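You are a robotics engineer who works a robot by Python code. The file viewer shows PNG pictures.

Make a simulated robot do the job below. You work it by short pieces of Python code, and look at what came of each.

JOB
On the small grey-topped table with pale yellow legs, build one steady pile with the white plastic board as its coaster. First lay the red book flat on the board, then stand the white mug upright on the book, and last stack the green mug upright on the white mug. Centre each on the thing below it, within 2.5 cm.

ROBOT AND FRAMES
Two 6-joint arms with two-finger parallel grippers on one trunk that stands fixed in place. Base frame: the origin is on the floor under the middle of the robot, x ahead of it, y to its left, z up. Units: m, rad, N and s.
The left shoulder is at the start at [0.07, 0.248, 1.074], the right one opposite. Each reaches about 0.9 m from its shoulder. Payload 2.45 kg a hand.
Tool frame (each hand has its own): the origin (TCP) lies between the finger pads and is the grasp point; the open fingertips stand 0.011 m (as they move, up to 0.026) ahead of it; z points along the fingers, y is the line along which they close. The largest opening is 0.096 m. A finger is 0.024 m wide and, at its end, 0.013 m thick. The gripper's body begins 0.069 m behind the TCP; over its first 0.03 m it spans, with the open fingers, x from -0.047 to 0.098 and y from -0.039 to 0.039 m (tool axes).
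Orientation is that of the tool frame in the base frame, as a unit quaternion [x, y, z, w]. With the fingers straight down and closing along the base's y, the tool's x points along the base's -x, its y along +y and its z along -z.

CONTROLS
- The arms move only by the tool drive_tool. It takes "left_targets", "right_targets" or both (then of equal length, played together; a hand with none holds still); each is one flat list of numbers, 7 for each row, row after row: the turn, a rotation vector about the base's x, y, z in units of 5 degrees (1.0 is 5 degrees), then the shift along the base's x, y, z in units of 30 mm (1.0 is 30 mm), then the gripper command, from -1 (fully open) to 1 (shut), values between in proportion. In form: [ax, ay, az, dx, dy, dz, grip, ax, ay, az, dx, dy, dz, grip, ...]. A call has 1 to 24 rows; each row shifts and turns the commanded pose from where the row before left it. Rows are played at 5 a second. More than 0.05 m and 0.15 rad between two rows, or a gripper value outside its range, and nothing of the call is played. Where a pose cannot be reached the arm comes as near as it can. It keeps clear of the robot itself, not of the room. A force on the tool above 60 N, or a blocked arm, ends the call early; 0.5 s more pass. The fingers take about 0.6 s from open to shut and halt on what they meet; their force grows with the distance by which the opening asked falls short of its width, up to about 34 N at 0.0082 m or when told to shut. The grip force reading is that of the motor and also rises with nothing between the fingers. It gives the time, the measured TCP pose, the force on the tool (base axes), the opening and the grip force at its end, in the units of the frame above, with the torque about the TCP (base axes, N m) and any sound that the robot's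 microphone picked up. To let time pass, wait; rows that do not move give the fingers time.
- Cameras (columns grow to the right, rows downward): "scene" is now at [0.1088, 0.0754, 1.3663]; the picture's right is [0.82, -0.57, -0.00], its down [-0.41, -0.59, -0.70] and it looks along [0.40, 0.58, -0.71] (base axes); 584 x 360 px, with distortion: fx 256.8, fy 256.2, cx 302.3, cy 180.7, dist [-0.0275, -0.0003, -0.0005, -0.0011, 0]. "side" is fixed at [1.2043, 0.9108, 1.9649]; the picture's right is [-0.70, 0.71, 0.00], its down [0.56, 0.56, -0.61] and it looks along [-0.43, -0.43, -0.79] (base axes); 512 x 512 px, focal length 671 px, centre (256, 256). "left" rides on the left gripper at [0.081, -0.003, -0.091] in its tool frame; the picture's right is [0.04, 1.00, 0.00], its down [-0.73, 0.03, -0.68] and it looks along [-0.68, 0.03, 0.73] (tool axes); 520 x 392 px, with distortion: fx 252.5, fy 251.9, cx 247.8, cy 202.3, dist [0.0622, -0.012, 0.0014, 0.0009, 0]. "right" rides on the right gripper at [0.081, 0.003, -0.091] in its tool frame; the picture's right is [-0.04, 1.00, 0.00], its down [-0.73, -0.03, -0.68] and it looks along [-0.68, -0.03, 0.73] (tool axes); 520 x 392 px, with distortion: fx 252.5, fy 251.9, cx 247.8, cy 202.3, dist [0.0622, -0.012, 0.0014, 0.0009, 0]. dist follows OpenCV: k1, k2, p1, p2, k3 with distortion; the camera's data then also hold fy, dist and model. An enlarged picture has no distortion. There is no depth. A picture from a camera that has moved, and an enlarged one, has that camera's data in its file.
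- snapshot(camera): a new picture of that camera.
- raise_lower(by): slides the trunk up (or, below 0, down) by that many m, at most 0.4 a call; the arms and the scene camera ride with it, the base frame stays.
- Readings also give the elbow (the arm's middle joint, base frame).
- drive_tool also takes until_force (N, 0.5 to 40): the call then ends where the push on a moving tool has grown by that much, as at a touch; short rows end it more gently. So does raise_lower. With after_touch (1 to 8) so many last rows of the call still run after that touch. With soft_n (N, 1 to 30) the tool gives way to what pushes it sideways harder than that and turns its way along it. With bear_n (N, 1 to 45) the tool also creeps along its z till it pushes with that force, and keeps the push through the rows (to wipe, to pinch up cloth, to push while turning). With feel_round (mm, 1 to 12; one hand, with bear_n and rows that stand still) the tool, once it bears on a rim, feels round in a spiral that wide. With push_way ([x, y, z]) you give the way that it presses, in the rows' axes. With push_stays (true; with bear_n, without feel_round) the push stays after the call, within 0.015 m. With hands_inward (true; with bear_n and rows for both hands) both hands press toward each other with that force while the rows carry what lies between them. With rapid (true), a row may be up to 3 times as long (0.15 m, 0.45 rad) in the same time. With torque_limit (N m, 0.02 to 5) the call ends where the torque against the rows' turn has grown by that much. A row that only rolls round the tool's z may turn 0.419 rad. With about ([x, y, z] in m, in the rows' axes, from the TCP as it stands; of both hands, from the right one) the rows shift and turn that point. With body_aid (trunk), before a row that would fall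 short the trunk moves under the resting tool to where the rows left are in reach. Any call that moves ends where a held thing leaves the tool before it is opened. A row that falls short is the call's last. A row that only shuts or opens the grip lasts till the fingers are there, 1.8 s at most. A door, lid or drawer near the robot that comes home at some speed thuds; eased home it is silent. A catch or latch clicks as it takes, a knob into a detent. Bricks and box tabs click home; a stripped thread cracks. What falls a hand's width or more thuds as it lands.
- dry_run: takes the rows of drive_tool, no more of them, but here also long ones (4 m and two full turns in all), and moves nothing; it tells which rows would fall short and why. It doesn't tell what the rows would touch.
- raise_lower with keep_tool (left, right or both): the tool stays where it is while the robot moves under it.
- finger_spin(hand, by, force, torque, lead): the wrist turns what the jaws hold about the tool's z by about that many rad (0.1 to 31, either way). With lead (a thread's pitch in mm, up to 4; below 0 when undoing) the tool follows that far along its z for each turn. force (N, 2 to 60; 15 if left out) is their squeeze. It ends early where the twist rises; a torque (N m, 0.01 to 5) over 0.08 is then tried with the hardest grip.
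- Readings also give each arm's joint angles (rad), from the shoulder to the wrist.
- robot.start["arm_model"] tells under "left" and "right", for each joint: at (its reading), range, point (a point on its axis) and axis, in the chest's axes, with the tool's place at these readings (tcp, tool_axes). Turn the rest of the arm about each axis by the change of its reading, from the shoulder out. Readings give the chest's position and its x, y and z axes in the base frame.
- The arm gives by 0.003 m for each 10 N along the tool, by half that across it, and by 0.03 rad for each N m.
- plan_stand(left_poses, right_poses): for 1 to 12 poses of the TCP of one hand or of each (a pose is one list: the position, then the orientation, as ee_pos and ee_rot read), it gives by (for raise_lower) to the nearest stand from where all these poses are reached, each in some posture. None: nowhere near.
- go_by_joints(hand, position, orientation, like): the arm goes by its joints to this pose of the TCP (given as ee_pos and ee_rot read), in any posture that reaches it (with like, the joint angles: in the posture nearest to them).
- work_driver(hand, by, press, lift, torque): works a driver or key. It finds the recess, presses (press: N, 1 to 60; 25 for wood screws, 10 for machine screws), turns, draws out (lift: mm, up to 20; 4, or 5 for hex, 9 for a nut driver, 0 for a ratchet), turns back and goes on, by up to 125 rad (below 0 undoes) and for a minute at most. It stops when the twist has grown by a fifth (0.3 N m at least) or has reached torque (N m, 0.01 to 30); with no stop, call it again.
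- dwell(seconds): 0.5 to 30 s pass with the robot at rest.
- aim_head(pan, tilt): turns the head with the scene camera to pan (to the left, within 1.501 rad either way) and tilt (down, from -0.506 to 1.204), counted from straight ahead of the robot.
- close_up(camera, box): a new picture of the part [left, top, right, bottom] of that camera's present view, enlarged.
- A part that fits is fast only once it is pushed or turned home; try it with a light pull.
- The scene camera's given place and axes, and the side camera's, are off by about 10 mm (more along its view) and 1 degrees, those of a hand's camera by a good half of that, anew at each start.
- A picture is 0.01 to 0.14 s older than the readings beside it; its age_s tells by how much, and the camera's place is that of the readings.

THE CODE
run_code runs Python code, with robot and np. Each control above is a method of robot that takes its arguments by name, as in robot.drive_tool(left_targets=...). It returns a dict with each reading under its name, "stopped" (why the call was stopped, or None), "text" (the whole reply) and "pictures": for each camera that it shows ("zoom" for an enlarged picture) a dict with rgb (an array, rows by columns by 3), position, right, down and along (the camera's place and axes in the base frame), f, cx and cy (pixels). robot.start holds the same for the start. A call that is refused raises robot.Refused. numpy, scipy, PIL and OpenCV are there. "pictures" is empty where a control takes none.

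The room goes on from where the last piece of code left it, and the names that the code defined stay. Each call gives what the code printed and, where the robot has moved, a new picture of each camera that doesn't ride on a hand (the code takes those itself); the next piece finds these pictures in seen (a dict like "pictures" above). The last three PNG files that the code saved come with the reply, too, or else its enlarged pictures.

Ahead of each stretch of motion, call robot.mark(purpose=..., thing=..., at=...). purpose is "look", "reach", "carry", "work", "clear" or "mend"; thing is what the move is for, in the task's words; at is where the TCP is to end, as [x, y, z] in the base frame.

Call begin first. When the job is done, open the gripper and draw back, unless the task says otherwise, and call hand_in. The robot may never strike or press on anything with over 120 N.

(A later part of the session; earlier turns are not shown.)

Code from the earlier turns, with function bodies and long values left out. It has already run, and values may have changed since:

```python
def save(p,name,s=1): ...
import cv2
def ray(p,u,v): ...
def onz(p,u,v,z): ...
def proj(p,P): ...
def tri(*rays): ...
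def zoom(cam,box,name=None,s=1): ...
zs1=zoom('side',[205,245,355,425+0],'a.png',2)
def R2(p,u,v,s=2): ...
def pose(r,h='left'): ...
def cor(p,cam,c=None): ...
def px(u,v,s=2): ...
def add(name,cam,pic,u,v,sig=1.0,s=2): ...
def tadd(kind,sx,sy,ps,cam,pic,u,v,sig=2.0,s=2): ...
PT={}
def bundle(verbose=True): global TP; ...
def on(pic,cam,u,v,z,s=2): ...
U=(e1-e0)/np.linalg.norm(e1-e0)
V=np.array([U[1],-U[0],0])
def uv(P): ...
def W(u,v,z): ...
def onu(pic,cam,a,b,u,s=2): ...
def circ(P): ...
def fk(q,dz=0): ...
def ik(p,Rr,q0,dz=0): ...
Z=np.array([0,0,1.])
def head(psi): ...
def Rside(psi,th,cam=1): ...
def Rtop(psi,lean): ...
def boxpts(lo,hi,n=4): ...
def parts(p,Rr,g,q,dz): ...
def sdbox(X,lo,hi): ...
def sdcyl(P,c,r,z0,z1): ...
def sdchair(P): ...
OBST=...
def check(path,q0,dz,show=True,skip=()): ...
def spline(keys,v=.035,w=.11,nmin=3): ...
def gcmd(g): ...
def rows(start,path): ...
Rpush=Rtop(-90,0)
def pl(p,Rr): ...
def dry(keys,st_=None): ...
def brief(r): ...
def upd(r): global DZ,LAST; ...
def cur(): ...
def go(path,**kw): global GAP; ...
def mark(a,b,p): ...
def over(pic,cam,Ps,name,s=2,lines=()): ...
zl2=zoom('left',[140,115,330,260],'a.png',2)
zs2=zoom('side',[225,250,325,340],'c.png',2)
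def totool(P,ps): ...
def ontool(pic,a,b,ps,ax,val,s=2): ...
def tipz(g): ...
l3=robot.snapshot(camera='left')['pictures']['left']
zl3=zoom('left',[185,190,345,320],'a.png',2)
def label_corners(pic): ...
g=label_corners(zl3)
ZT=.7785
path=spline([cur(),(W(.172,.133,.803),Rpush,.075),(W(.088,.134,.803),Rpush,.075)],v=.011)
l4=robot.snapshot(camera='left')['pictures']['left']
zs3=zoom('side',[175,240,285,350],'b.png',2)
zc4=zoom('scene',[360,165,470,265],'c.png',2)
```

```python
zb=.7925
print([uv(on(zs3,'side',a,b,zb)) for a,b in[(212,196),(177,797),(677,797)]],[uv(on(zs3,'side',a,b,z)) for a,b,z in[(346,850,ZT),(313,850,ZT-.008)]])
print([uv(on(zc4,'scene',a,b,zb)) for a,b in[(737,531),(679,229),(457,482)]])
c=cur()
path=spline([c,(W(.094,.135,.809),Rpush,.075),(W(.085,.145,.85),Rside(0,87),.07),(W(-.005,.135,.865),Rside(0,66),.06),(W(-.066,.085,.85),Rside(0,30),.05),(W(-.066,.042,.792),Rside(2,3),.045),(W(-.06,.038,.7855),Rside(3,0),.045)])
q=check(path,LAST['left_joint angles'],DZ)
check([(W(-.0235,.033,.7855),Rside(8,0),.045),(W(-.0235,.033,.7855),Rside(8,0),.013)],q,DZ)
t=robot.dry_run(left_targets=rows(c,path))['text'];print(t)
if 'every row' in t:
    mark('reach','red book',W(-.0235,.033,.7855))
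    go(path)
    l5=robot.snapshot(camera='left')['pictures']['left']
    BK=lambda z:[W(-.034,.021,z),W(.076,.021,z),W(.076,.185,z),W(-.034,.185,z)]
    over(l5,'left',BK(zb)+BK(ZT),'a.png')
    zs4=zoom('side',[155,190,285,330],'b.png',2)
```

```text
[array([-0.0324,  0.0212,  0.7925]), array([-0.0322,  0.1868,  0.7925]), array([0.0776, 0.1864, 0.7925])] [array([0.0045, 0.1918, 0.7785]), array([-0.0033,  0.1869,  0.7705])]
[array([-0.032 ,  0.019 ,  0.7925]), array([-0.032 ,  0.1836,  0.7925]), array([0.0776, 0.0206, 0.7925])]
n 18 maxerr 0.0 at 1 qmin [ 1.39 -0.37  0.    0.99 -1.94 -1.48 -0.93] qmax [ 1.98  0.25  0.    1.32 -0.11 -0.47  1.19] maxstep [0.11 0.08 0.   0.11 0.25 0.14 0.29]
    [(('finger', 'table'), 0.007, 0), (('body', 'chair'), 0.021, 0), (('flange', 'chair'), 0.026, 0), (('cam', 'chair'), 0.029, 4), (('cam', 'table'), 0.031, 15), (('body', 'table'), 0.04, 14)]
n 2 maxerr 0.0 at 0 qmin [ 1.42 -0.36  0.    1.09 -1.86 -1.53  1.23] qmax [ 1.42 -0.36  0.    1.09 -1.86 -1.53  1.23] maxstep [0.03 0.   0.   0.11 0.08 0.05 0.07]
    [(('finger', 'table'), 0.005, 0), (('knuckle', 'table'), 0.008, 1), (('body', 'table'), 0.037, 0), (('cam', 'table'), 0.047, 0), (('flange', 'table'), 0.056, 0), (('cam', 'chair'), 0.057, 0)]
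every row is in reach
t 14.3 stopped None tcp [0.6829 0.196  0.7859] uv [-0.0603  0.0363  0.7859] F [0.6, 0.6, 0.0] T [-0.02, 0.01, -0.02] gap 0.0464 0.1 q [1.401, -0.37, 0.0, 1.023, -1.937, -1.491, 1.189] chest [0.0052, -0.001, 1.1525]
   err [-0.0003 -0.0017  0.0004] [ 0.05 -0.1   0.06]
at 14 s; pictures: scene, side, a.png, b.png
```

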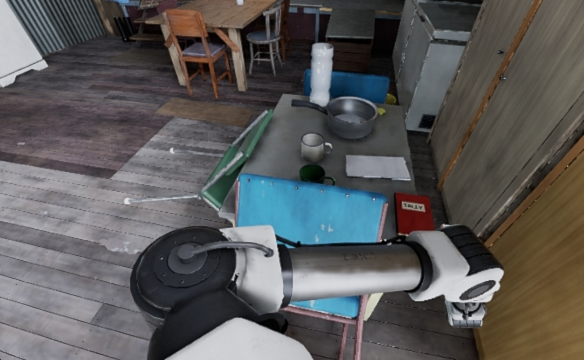

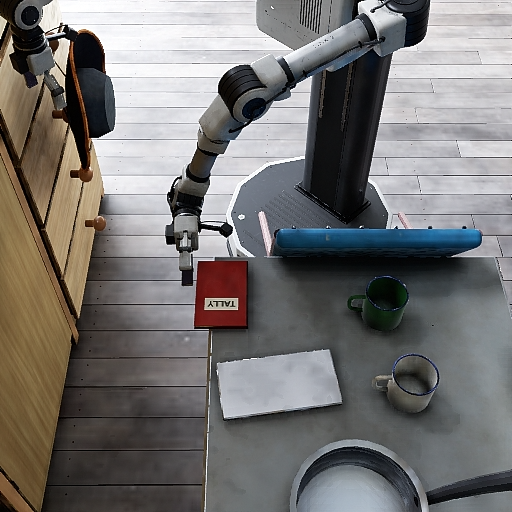

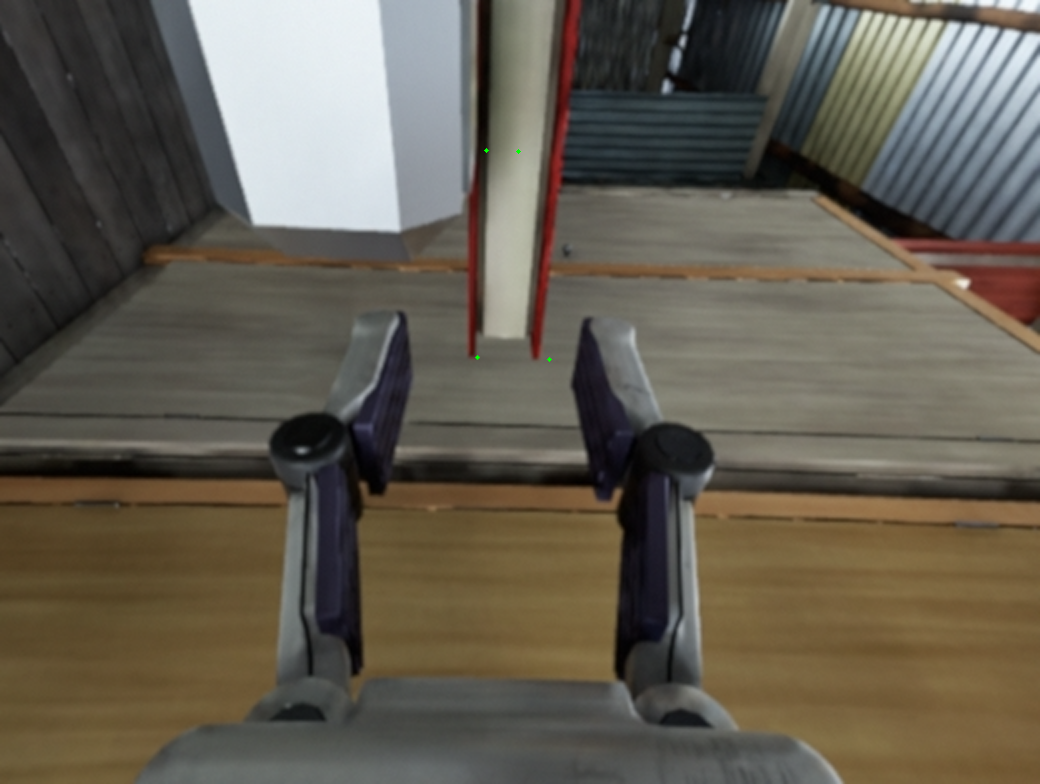

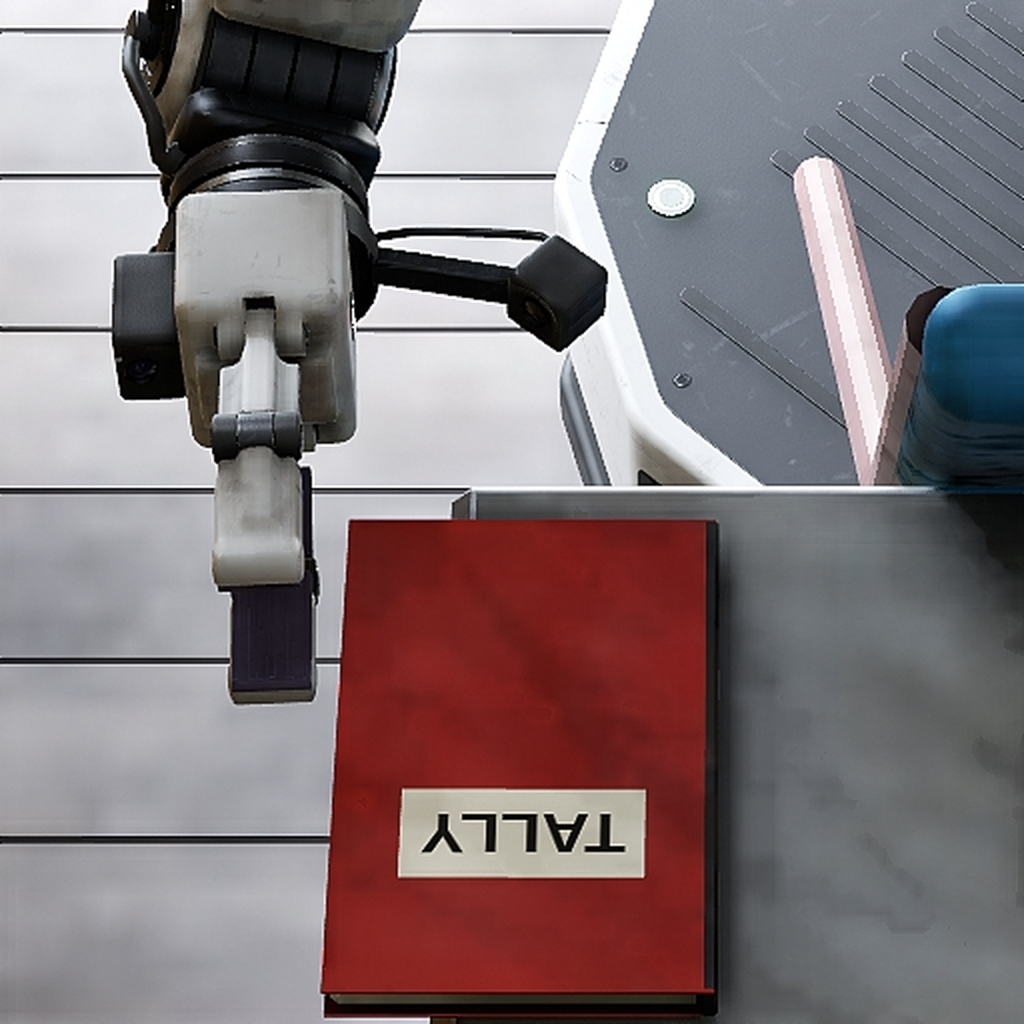

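```python
PL5=pose(LAST)
print('pads',ontool(l5,404,313,PL5,0,.012),ontool(l5,412,375,PL5,0,-.012),ontool(l5,585,320,PL5,0,.012),ontool(l5,571,383,PL5,0,-.012))
tb=totool(W(-.0322,.0205,.785),PL5);print(tb)
print('book',ontool(l5,469,357,PL5,2,tb[2]),ontool(l5,540,360,PL5,2,tb[2]))
tt=totool(W(-.003,.003,.77),PL5);print(tt,ontool(l5,340,256,PL5,2,tt[2]))
zl=PL5[0][2]-.0232
print('lower pad tip corners',uv(on(zs4,'side',229,690,zl)),uv(on(zs4,'side',314,690,zl)),uv(PL5[0]+PL5[1].apply([[-.012,-.0232,.0256],[.012,-.0232,.0256]])))
```

```text
pads [ 0.012  -0.0282  0.0255] [-0.012  -0.0283  0.0286] [0.012  0.0209 0.0244] [-0.012   0.0205  0.0265]
[ 0.0289 -0.0009 -0.0143]
book [ 0.0274 -0.009  -0.0143] [ 0.0271  0.0048 -0.0143]
[ 0.059  -0.0158 -0.0302] [ 0.0552 -0.0251 -0.0302]
lower pad tip corners [-0.0681  0.0628  0.7627] [-0.0427  0.0626  0.7627] [[-0.0709  0.0626  0.7628]
 [-0.0469  0.0613  0.7627]]
at 14 s; pictures: none, as the robot has not moved
```

```python
G=(W(-.0278,.034,.7863),Rside(13,0))
path=spline([cur(),(*G,.04)],v=.015)
check(path,LAST['left_joint angles'],DZ)
go(path)
l6=robot.snapshot(camera='left')['pictures']['left'];save(l6,'a.png',2)
if np.linalg.norm(LAST['left_force'])<3:
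    c=cur();go([(c[0],c[1],.022),(c[0],c[1],.0),(c[0],c[1],.0)])
l7=robot.snapshot(camera='left')['pictures']['left'];save(l7,'b.png',2)
zs5=zoom('side',[155,190,285,335],'c.png',2)
```

```text
n 5 maxerr 0.0 at 4 qmin [ 1.38 -0.37  0.    0.97 -1.92 -1.55  1.14] qmax [ 1.39 -0.36  0.    0.99 -1.78 -1.49  1.16] maxstep [0.02 0.   0.   0.04 0.06 0.02 0.03]
    [(('finger', 'table'), 0.007, 4), (('knuckle', 'table'), 0.014, 4), (('body', 'table'), 0.039, 4), (('cam', 'table'), 0.04, 0), (('flange', 'table'), 0.06, 4), (('cam', 'chair'), 0.069, 4)]
t 15.7 stopped None tcp [0.6593 0.2186 0.7857] uv [-0.0276  0.0356  0.7857] F [0.1, 0.3, 0.4] T [0.0, -0.01, 0.0] gap 0.0413 0.0 q [1.396, -0.367, 0.0, 1.005, -1.782, -1.552, 1.164] chest [0.0053, -0.001, 1.1525]
   err [ 0.0002  0.0016 -0.0006] [ 0.32  0.24 -0.12]
t 16.9 stopped None tcp [0.6578 0.2195 0.7856] uv [-0.0259  0.0351  0.7856] F [0.3, -1.6, 3.1] T [0.0, -0.02, 0.0] gap 0.0143 33.8 q [1.396, -0.365, 0.0, 1.005, -1.784, -1.552, 1.161] chest [0.0049, -0.0012, 1.1526]
   err [ 0.0017 -0.0004 -0.0001] [ 0.02  0.08 -0.08]
at 17 s; pictures: scene, side, a.png, b.png, c.png
```

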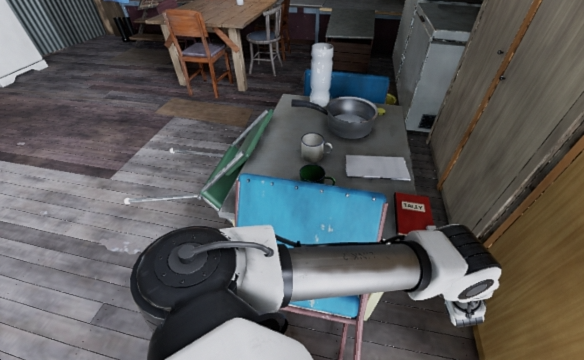

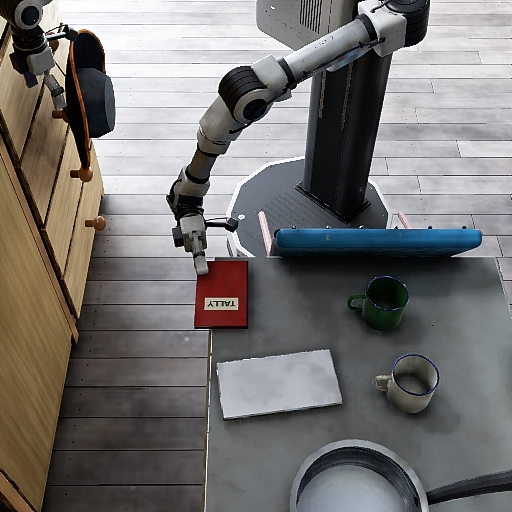

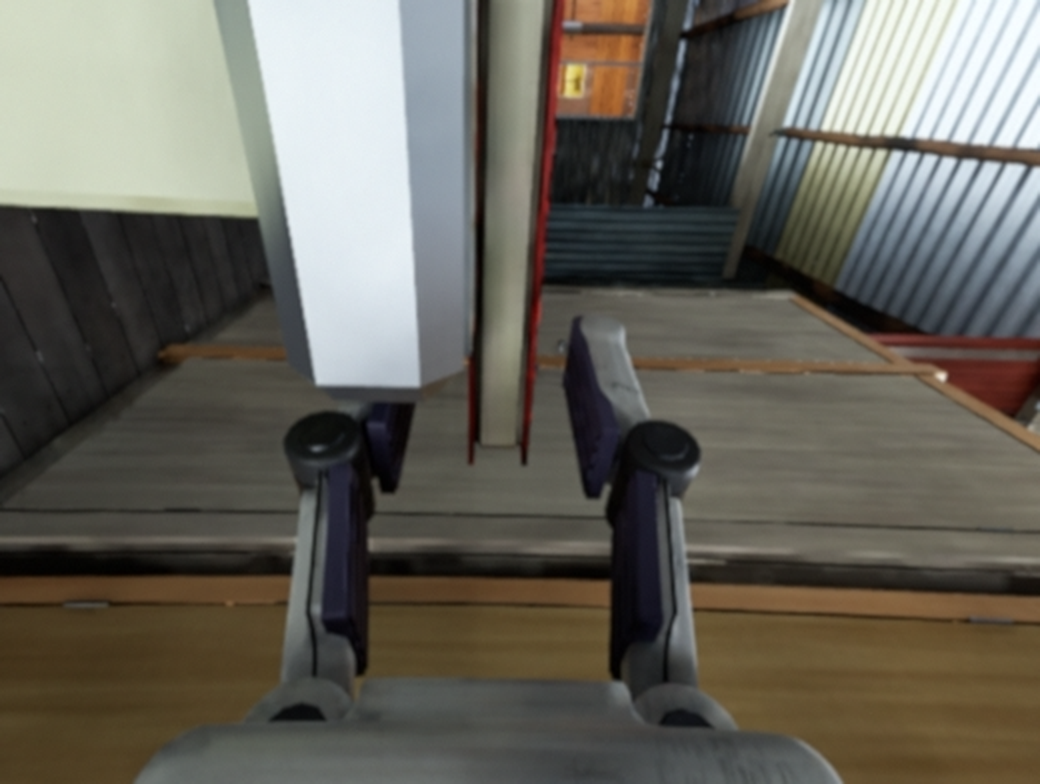

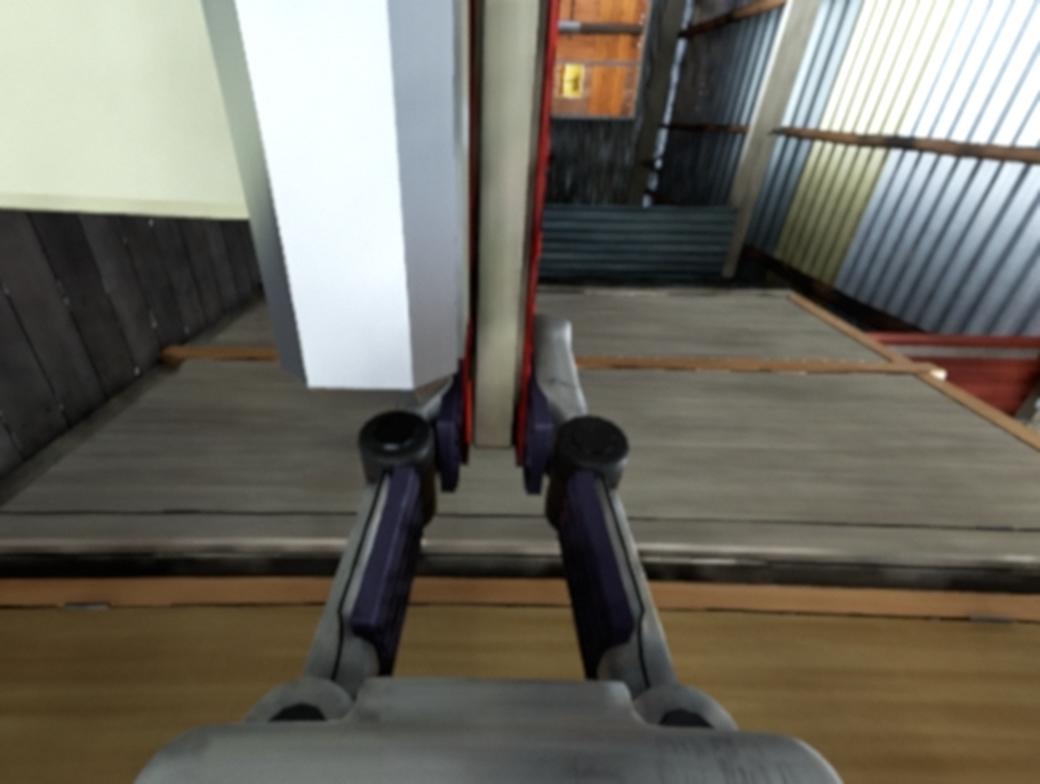

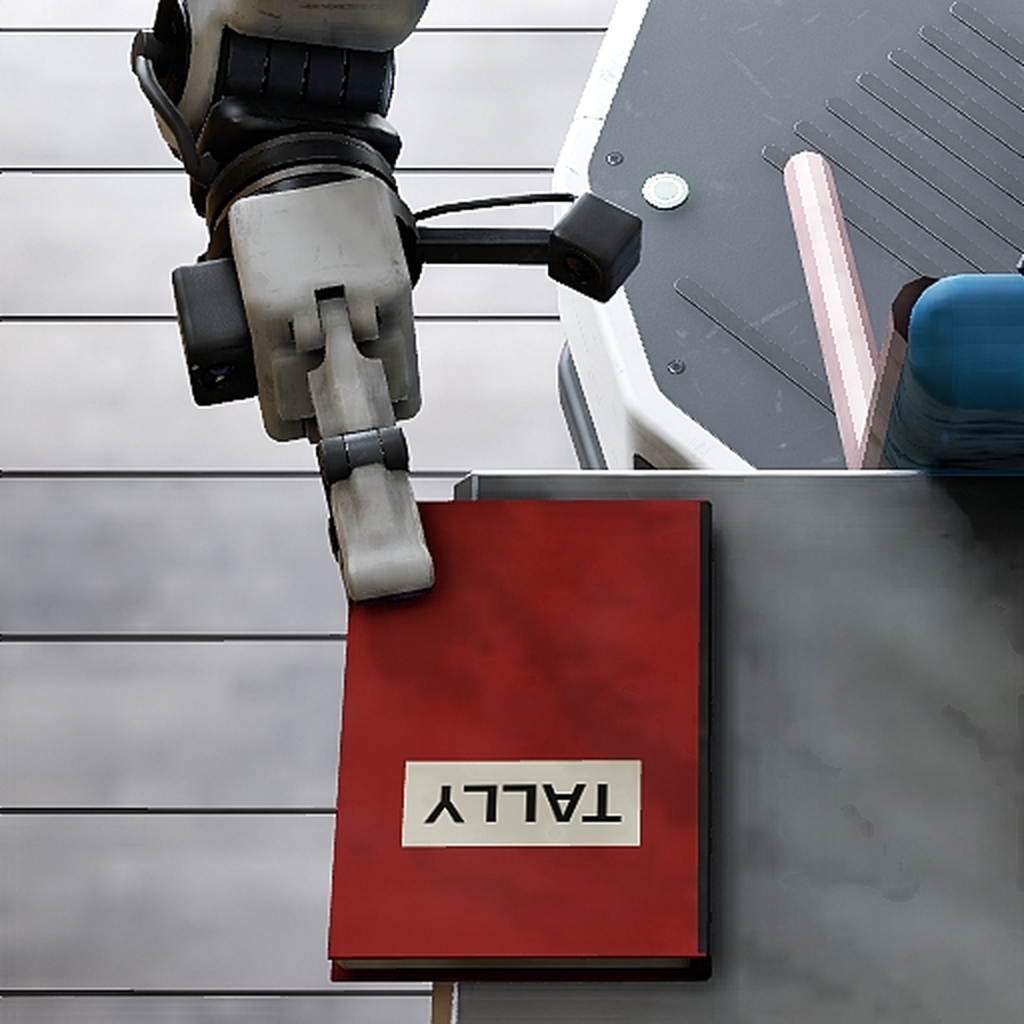

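```python
PG=pose(LAST)
BD=np.array([on(zs1,'side',u,v,.7862) for u,v in[(148,674),(795,592),(868,895),(187,990)]]);BC=BD.mean(0);print(uv(BD),uv(BC))
bc0=W(.0225,.1035,.7856)
def Rb(beta,th): return Rside(beta,th)*Rside(0,0).inv()
def hand_for(c,beta,th,g=0.): D=Rb(beta,th);return (c+D.apply(PG[0]-bc0),D*PG[1],g)
def touch_c(th,ds=.004,beta=9):
    e=BC+head(beta)*.057;D=Rb(beta,th);return e+D.apply(-V*(.057-ds)+Z*.0072)
TD=hand_for(touch_c(10),9,10);print(uv(TD[0]))
c=cur()
path=spline([c,hand_for(bc0+Z*.03+V*.006,0,0),hand_for(W(.045,.2,.84),3,4),hand_for(touch_c(10)+Z*.033-V*.008-U*.006,9,9),hand_for(touch_c(10)+Z*.018,9,10)],v=.026)
q=check([(a,b,.014) for a,b,_ in path+[TD]],LAST['left_joint angles'],DZ)
t=robot.dry_run(left_targets=rows(c,path+[TD]))['text'];print(t)
```

```text
[[0.015  0.2702 0.7862]
 [0.2427 0.237  0.7862]
 [0.2588 0.3529 0.7862]
 [0.0315 0.3869 0.7862]] [0.137  0.3118 0.7862]
[0.0796 0.2588 0.8144]
n 15 maxerr 0.0 at 1 qmin [ 1.41 -0.37  0.    0.71 -1.81 -1.54  0.83] qmax [ 1.54  0.03  0.    1.1  -1.76 -1.16  1.16] maxstep [0.06 0.05 0.   0.08 0.01 0.04 0.05]
    [(('finger', 'table'), 0.006, 0), (('wrist', 'table'), 0.006, 14), (('body', 'table'), 0.007, 14), (('knuckle', 'table'), 0.011, 14), (('flange', 'table'), 0.013, 14), (('fore', 'table'), 0.02, 14)]
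every row is in reach
at 17 s; pictures: scene, side
```

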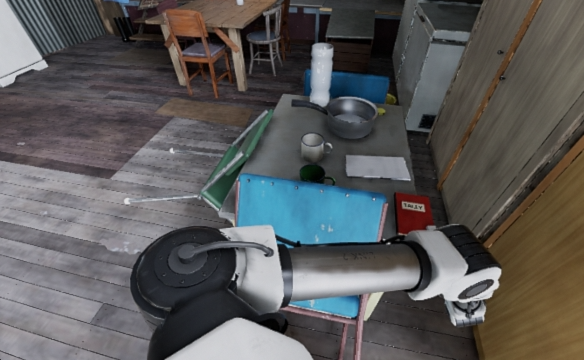

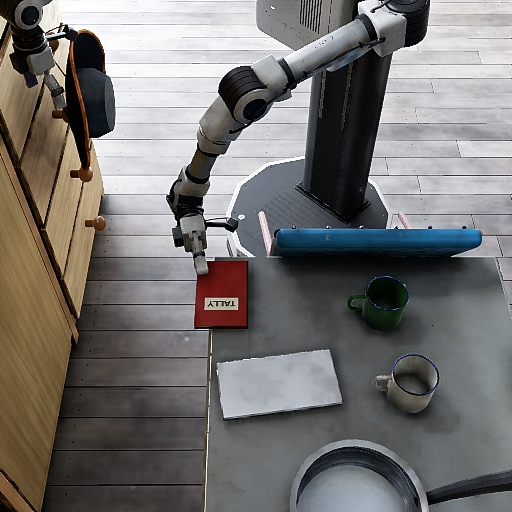

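```python
TD=hand_for(touch_c(12),9,12)
path=spline([c,hand_for(bc0+Z*.03+V*.006,0,0),hand_for(W(.045,.2,.84),3,5),hand_for(touch_c(12)+Z*.033-V*.008-U*.006,9,11),hand_for(touch_c(12)+Z*.018,9,12)],v=.026)
q=check([(a,b,.014) for a,b,_ in path+[TD]],LAST['left_joint angles'],DZ)
q=check([(a,b,.014) for a,b,_ in path+[TD]],LAST['left_joint angles'],DZ,skip=['table'])
mark('carry','red book',TD[0])
go(path)
l8=robot.snapshot(camera='left')['pictures']['left'];save(l8,'a.png',2)
zs6=zoom('side',[170,225,370,425],'b.png',2)
zc6=zoom('scene',[330,130,470,260],'c.png',2)
```

```text
n 15 maxerr 0.0 at 1 qmin [ 1.41 -0.37  0.    0.75 -1.79 -1.54  0.81] qmax [ 1.56  0.03  0.    1.1  -1.76 -1.14  1.16] maxstep [0.06 0.05 0.   0.08 0.01 0.05 0.05]
    [(('finger', 'table'), 0.006, 0), (('knuckle', 'table'), 0.012, 0), (('body', 'table'), 0.013, 14), (('wrist', 'table'), 0.017, 14), (('flange', 'table'), 0.021, 14), (('fore', 'chair'), 0.024, 14)]
n 15 maxerr 0.0 at 1 qmin [ 1.41 -0.37  0.    0.75 -1.79 -1.54  0.81] qmax [ 1.56  0.03  0.    1.1  -1.76 -1.14  1.16] maxstep [0.06 0.05 0.   0.08 0.01 0.05 0.05]
    [(('fore', 'chair'), 0.024, 14), (('cam', 'chair'), 0.026, 10), (('elbow', 'chair'), 0.044, 14), (('wrist', 'chair'), 0.058, 13), (('flange', 'chair'), 0.074, 12), (('body', 'chair'), 0.091, 11)]
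t 20.8 stopped None tcp [0.7426 0.4518 0.8367] uv [0.0786 0.2593 0.8367] F [-0.4, -0.7, -1.9] T [-0.13, 0.03, 0.0] gap 0.0143 34.0 q [1.538, 0.03, 0.0, 0.881, -1.794, -1.15, 0.874] chest [0.0057, 0.0005, 1.153]
   err [-0.0011 -0.0006  0.0002] [-0.24 -0.38  0.14]
at 21 s; pictures: scene, side, a.png, b.png, c.png
```

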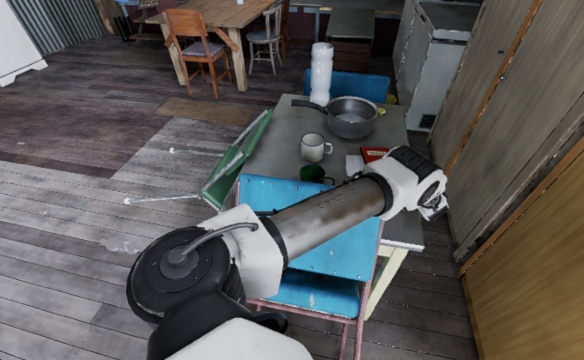

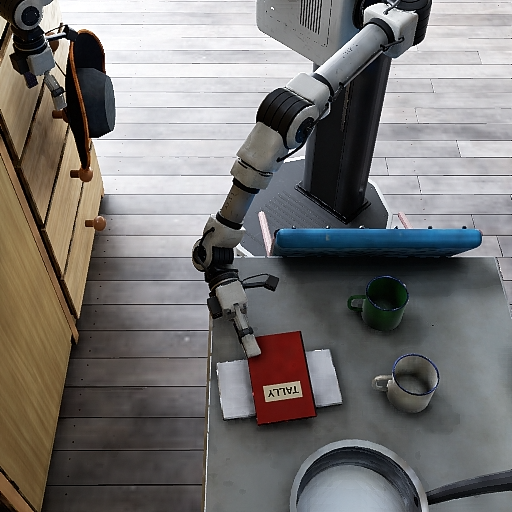

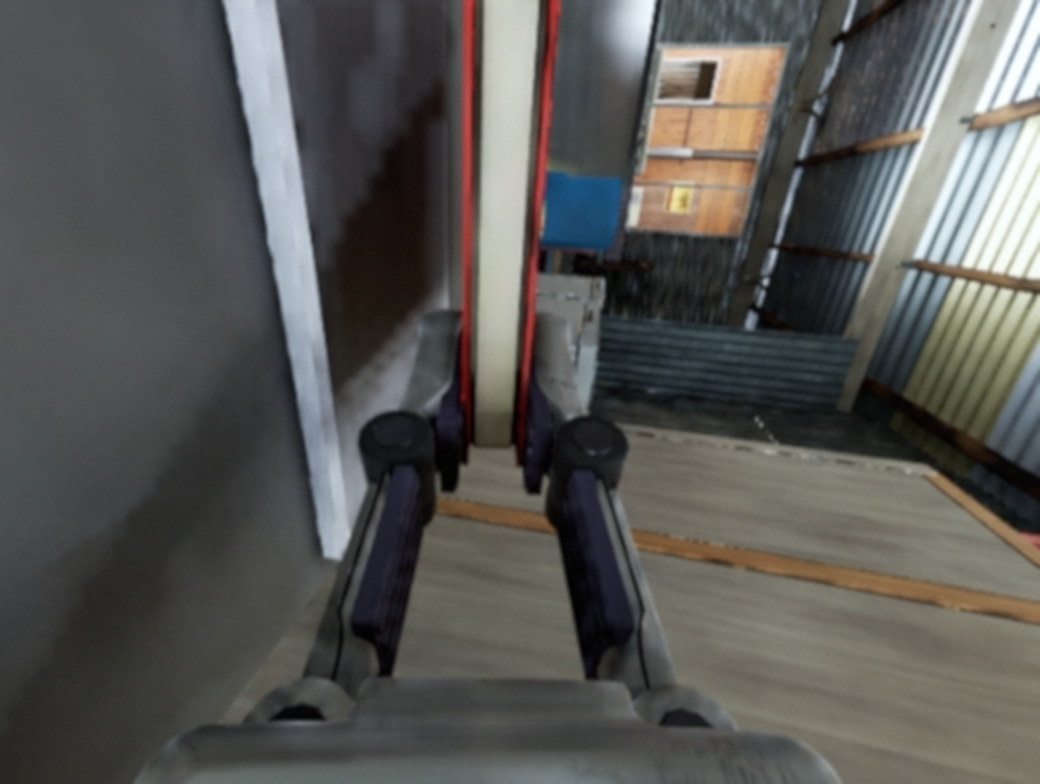

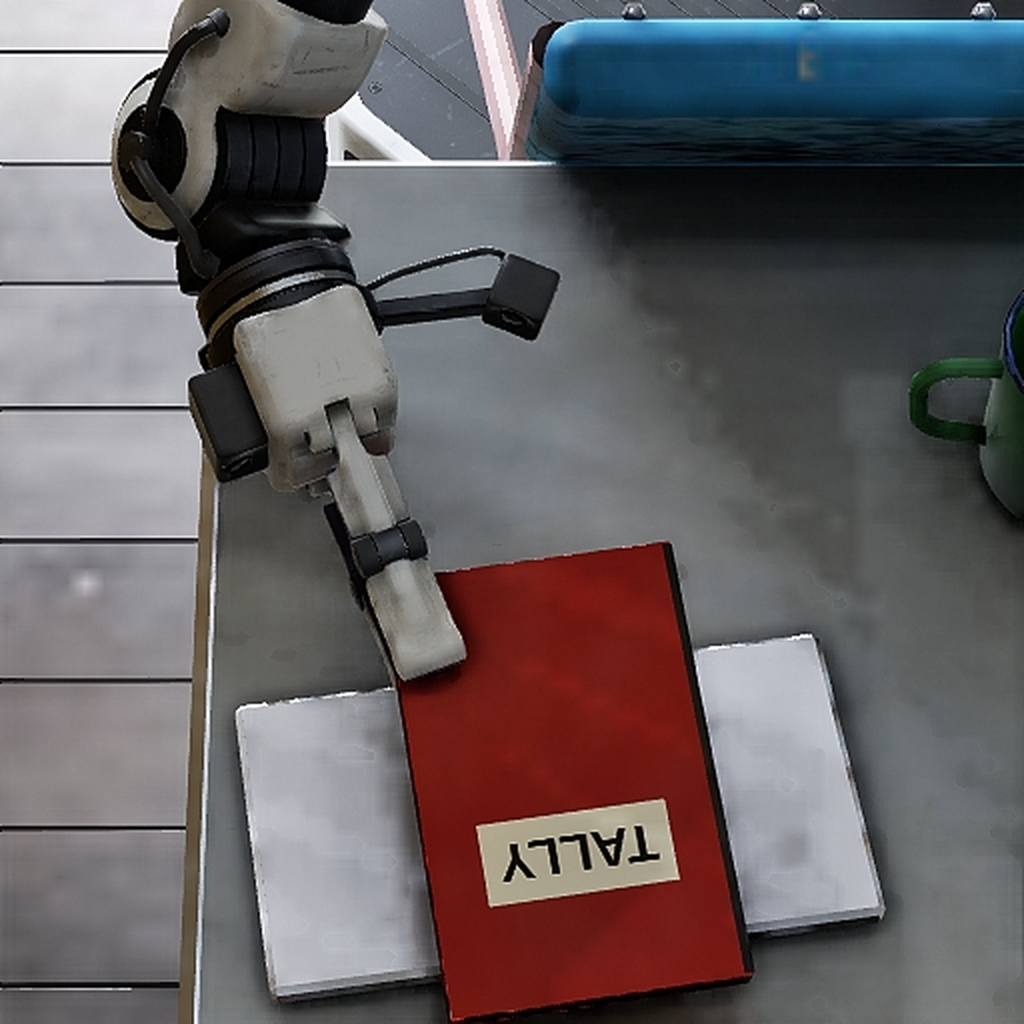

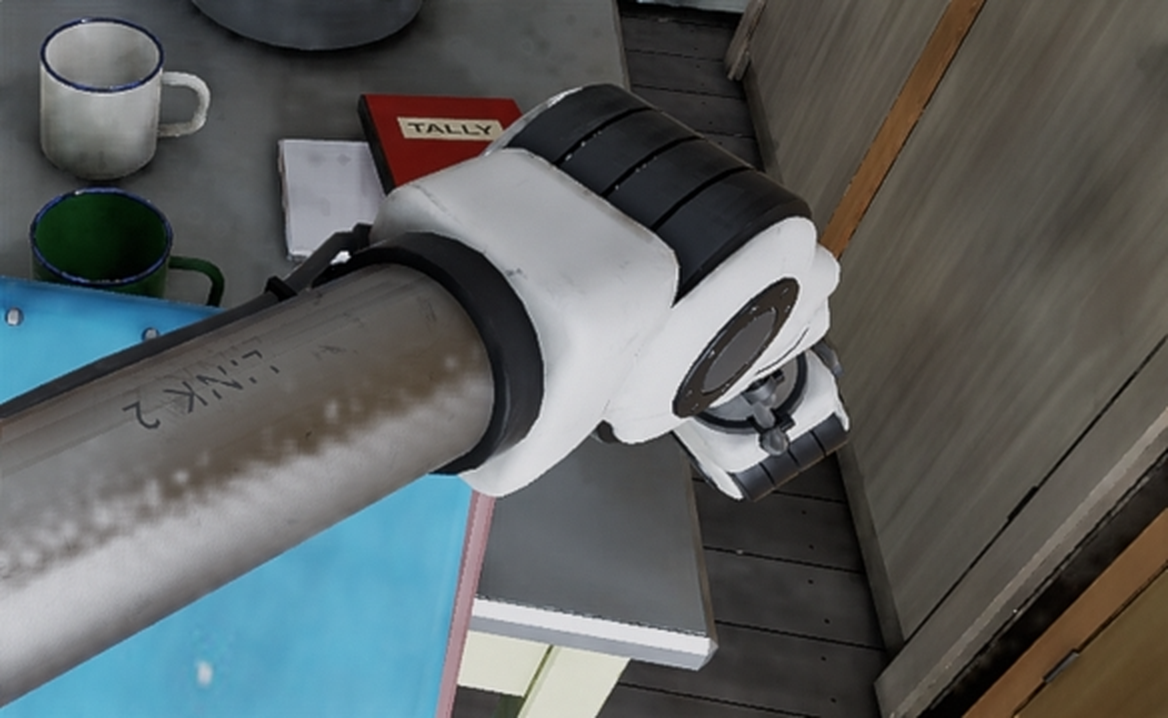

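```python
Pn=pose(LAST)
def carried(P,P0,P1): return P1[0]+(P1[1]*P0[1].inv()).apply(np.array(P)-P0[0])
bk0=np.array([W(-.0323,.0212,zb),W(.0776,.0212,zb),W(.0776,.1866,zb),W(-.0323,.1866,zb)])
print((proj(cor(zs6,'side'),carried(bk0,PG,Pn))*2+.5).round(0))
h9=head(9);near=BC-h9*.0585
T0=TD[0]+TD[1].apply([0,-.0072,tipz(.0143)]);s0=(T0-near)@h9;print('tip',s0,T0[2])
def by_tip(s,z,th,g):
    Rr=Rb(9,th)*PG[1];T=T0+h9*(s-s0);T[2]=z
    return (T-Rr.apply([0,-g/2,tipz(g)]),Rr,g)
ks=np.array([[s0,T0[2]-.005,12,.024],[s0-.001,.8025,17,.032],[s0-.002,.8022,22,.04],[s0-.005,.802,27,.046],[s0-.009,.8015,32,.052],[s0-.015,.8005,36,.056],[s0-.022,.798,39,.06],[s0-.029,.7945,41,.063],[s0-.036,.792,43,.066],[s0-.044,.7915,44,.066],[s0-.052,.7915,45,.066],[s0-.058,.792,46,.066]])
rel=[by_tip(*k) for k in ks]
OBST['board']=lambda P:sdbox(np.c_[(P-BC)@head(98.3),(P-BC)@head(8.3),P[:,2]],[-.115,-.0585,.7],[.115,.0585,.7865])
q=check(rel,LAST['left_joint angles'],DZ)
print(np.array([uv(a[0]) for a in rel]))
```

```text
[[ 380.  580.]
 [ 665.  542.]
 [ 750.  974.]
 [ 449. 1019.]]
tip 0.020482900389432124 0.8064503093045199
n 12 maxerr 0.0 at 3 qmin [ 1.45  0.03  0.    0.75 -1.77 -1.14  0.26] qmax [ 1.73  0.09  0.    0.97 -1.17 -0.81  0.81] maxstep [0.09 0.01 0.   0.14 0.1  0.07 0.11]
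    [(('finger', 'board'), 0.002, 0), (('finger', 'table'), 0.002, 9), (('knuckle', 'table'), 0.011, 0), (('body', 'table'), 0.013, 0), (('wrist', 'table'), 0.017, 0), (('knuckle', 'board'), 0.017, 0)]
[[0.0795 0.26   0.8183]
 [0.0797 0.2615 0.8252]
 [0.0801 0.2641 0.8301]
 [0.0803 0.2653 0.8337]
 [0.0806 0.2661 0.8364]
 [0.0804 0.2642 0.8371]
 [0.08   0.2609 0.8359]
 [0.0794 0.2566 0.8331]
 [0.0789 0.2525 0.8311]
 [0.0777 0.2452 0.8305]
 [0.0766 0.238  0.8304]
 [0.0757 0.2328 0.8307]]
at 21 s; pictures: none, as the robot has not moved
```

```python
go(spline([cur(),TD],v=.008))
if LAST['stopped'] is None and np.linalg.norm(LAST['left_force'])<6:
    rel2=[(a+Z*.001,b,g) for a,b,g in rel]
    mark('clear','red book',rel2[-1][0])
    go([rel2[0]]+rel2)
l9=robot.snapshot(camera='left')['pictures']['left'];save(l9,'a.png',2)
zs7=zoom('side',[195,270,365,440],'b.png',2)
```

```text
t 22.2 stopped None tcp [0.7433 0.4534 0.82  ] uv [0.0792 0.2609 0.82  ] F [-1.2, -1.4, 2.8] T [0.28, -0.33, 0.04] gap 0.0143 33.8 q [1.464, 0.028, 0.0, 0.782, -1.789, -1.159, 0.848] chest [0.0051, 0.0002, 1.1537]
   err [-0.0005  0.001   0.0015] [ 0.73 -0.57  0.29]
t 25.1 stopped None tcp [0.7253 0.431  0.8323] uv [0.0761 0.2323 0.8323] F [-1.7, 0.9, 1.6] T [0.07, 0.03, 0.01] gap 0.0664 0.0 q [1.752, 0.079, 0.0, 1.014, -1.178, -0.792, 0.264] chest [0.0053, 0.0007, 1.1536]
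   err [ 0.0004 -0.0004  0.0006] [-0.93  0.75 -0.34]
at 26 s; pictures: scene, side, a.png, b.png
```

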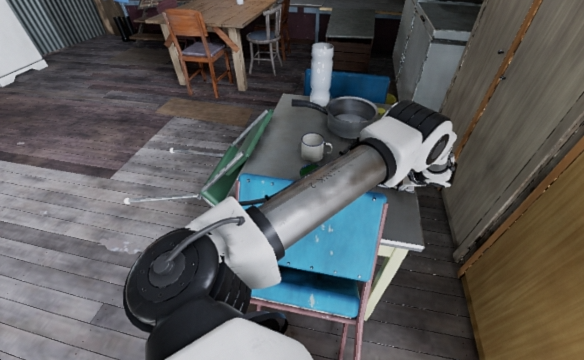

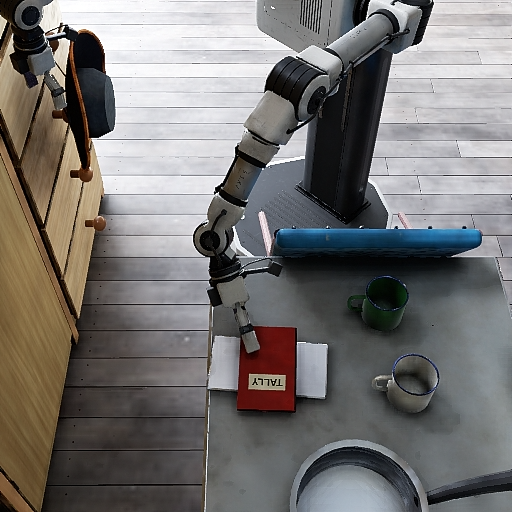

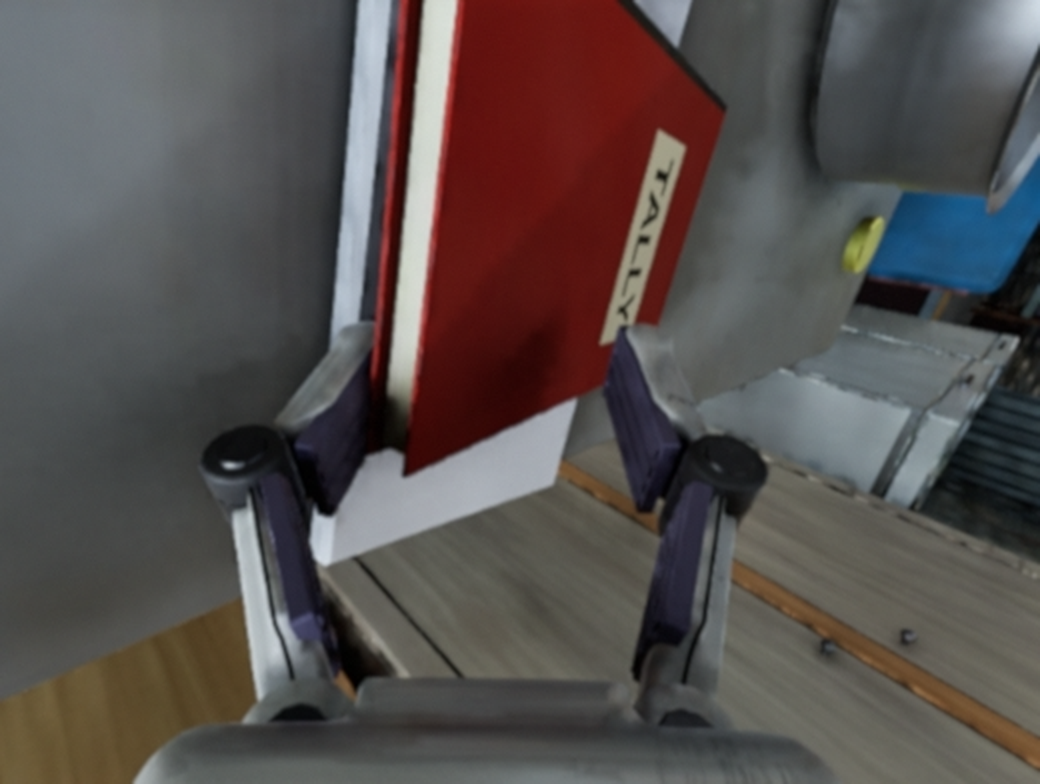

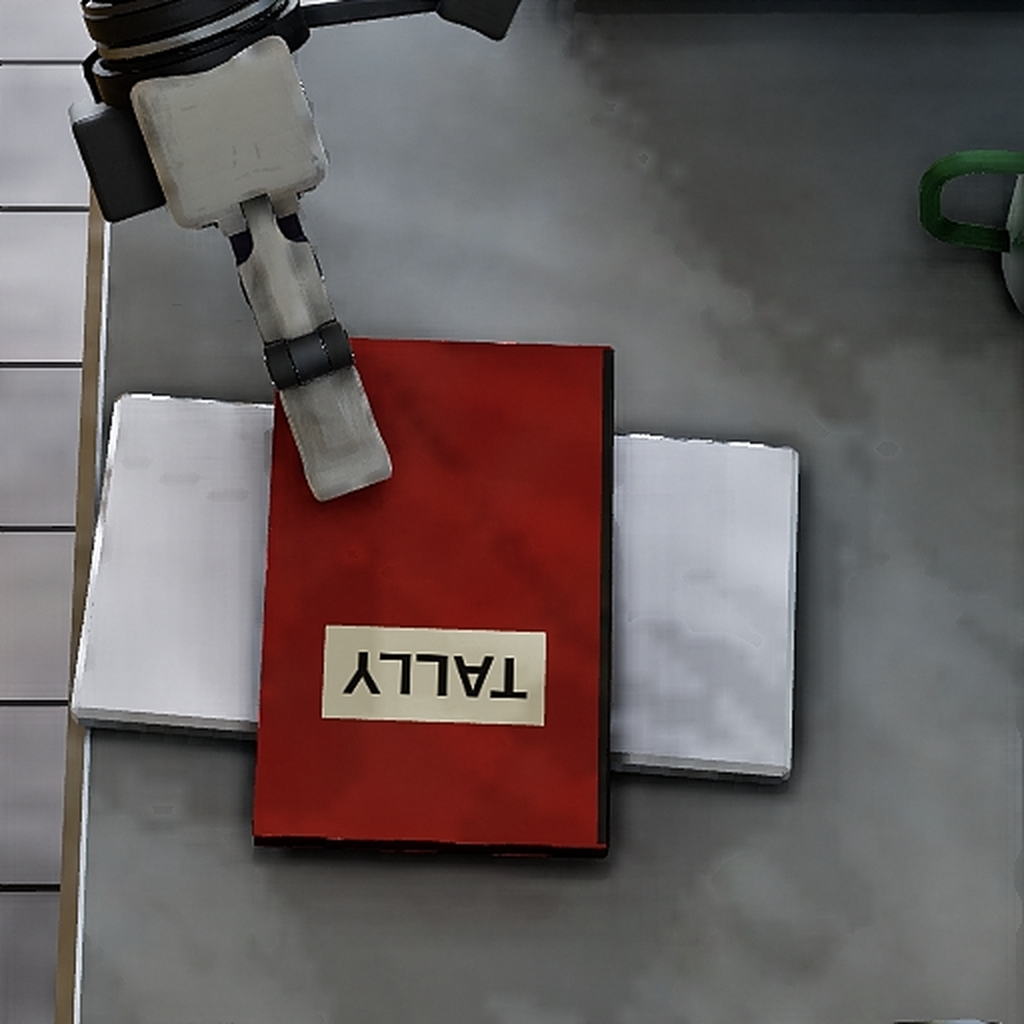

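```python
BD2=np.array([on(zs7,'side',u,v,.7862) for u,v in[(117,394),(800,448),(791,768),(70,712)]]);print(uv(BD2),uv(BD2.mean(0)),uv(BD2.mean(0))-uv(BC),np.linalg.norm(BD2.mean(0)-BC))
print([uv(on(zs7,'side',a,b,z)) for a,b,z in[(613,347,.807),(608,846,.80),(253,835,.80)]])
P9=pose(LAST);print('tip',uv(P9[0]+P9[1].apply([[-.012,-.0332,tipz(.066)],[.012,-.0332,tipz(.066)],[-.012,-.0462,tipz(.066)],[.012,-.0462,tipz(.066)]])))
zl9=zoom('left',[110,130,250,270],'a.png',2)
zl10=zoom('left',[120,0,280,180],'b.png',2)
r=robot.snapshot(camera='left');print(r['text'])
```

```text
[[ 0.0098  0.2061  0.7862]
 [ 0.2395  0.2263  0.7862]
 [ 0.2284  0.343   0.7862]
 [-0.0014  0.3239  0.7862]] [0.1191 0.2748 0.7862] [-0.0179 -0.037   0.    ] 0.0410711318479377
[array([0.1765, 0.1997, 0.807 ]), array([0.1679, 0.376 , 0.8   ]), array([0.0578, 0.3724, 0.8   ])]
tip [[0.0686 0.2258 0.7916]
 [0.0913 0.2188 0.7956]
 [0.0673 0.2163 0.7828]
 [0.0899 0.2094 0.7868]]
taken
at 26 s; pictures: a.png, b.png
```

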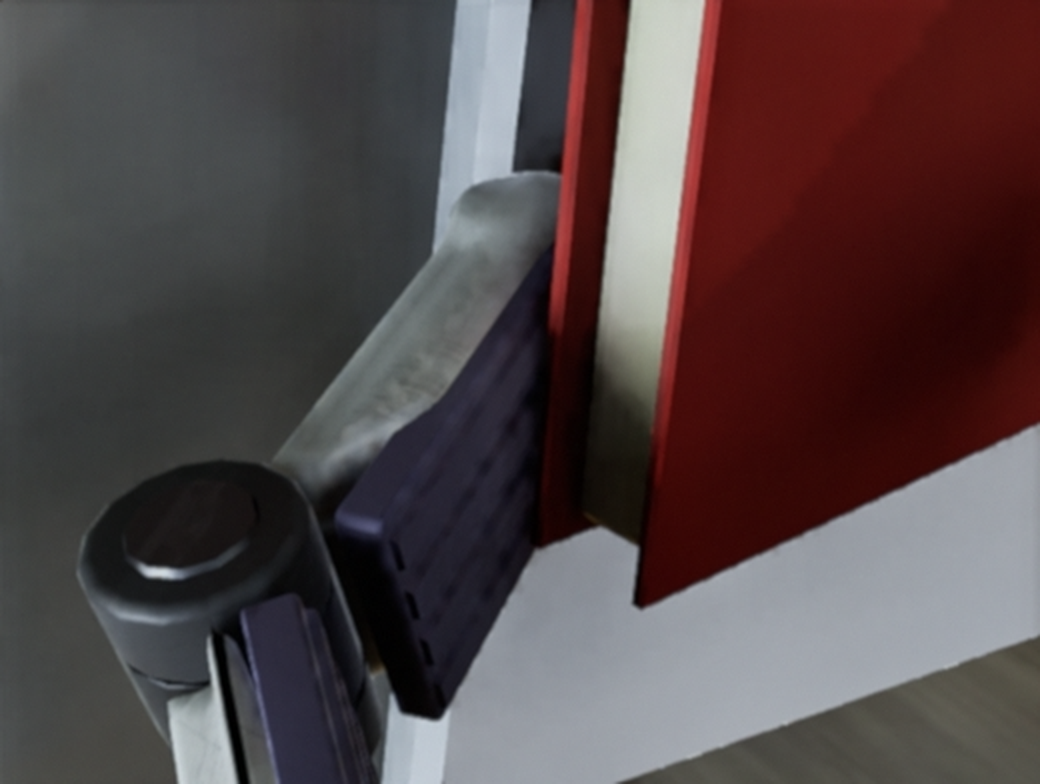

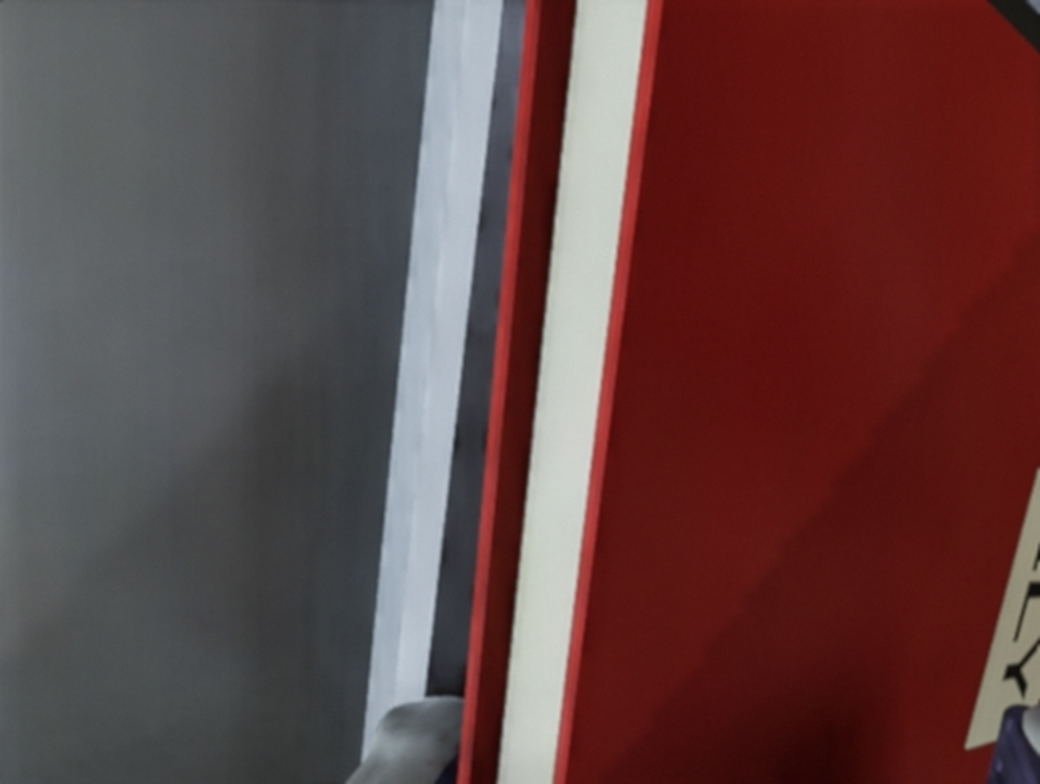

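```python
c=cur();tgt=(c[0]+h9*.048+U*.003,c[1],c[2])
mark('mend','white plastic board',tgt[0])
go(spline([c,tgt],v=.008))
zs8=zoom('side',[195,270,365,440],'b.png',2)
zl11=zoom('left',[110,130,250,270],'a.png',2)
```

```text
t 27.9 stopped None tcp [0.7521 0.4714 0.8319] uv [0.0858 0.2798 0.8319] F [-1.0, -1.3, 2.3] T [-0.06, 0.0, -0.04] gap 0.0669 0.9 q [1.656, 0.14, 0.0, 0.766, -1.063, -0.817, 0.044] chest [0.0053, 0.0006, 1.1536]
   err [-0.0008  0.0001 -0.0004] [-0.15  0.03  0.03]
at 28 s; pictures: scene, side, b.png, a.png
```

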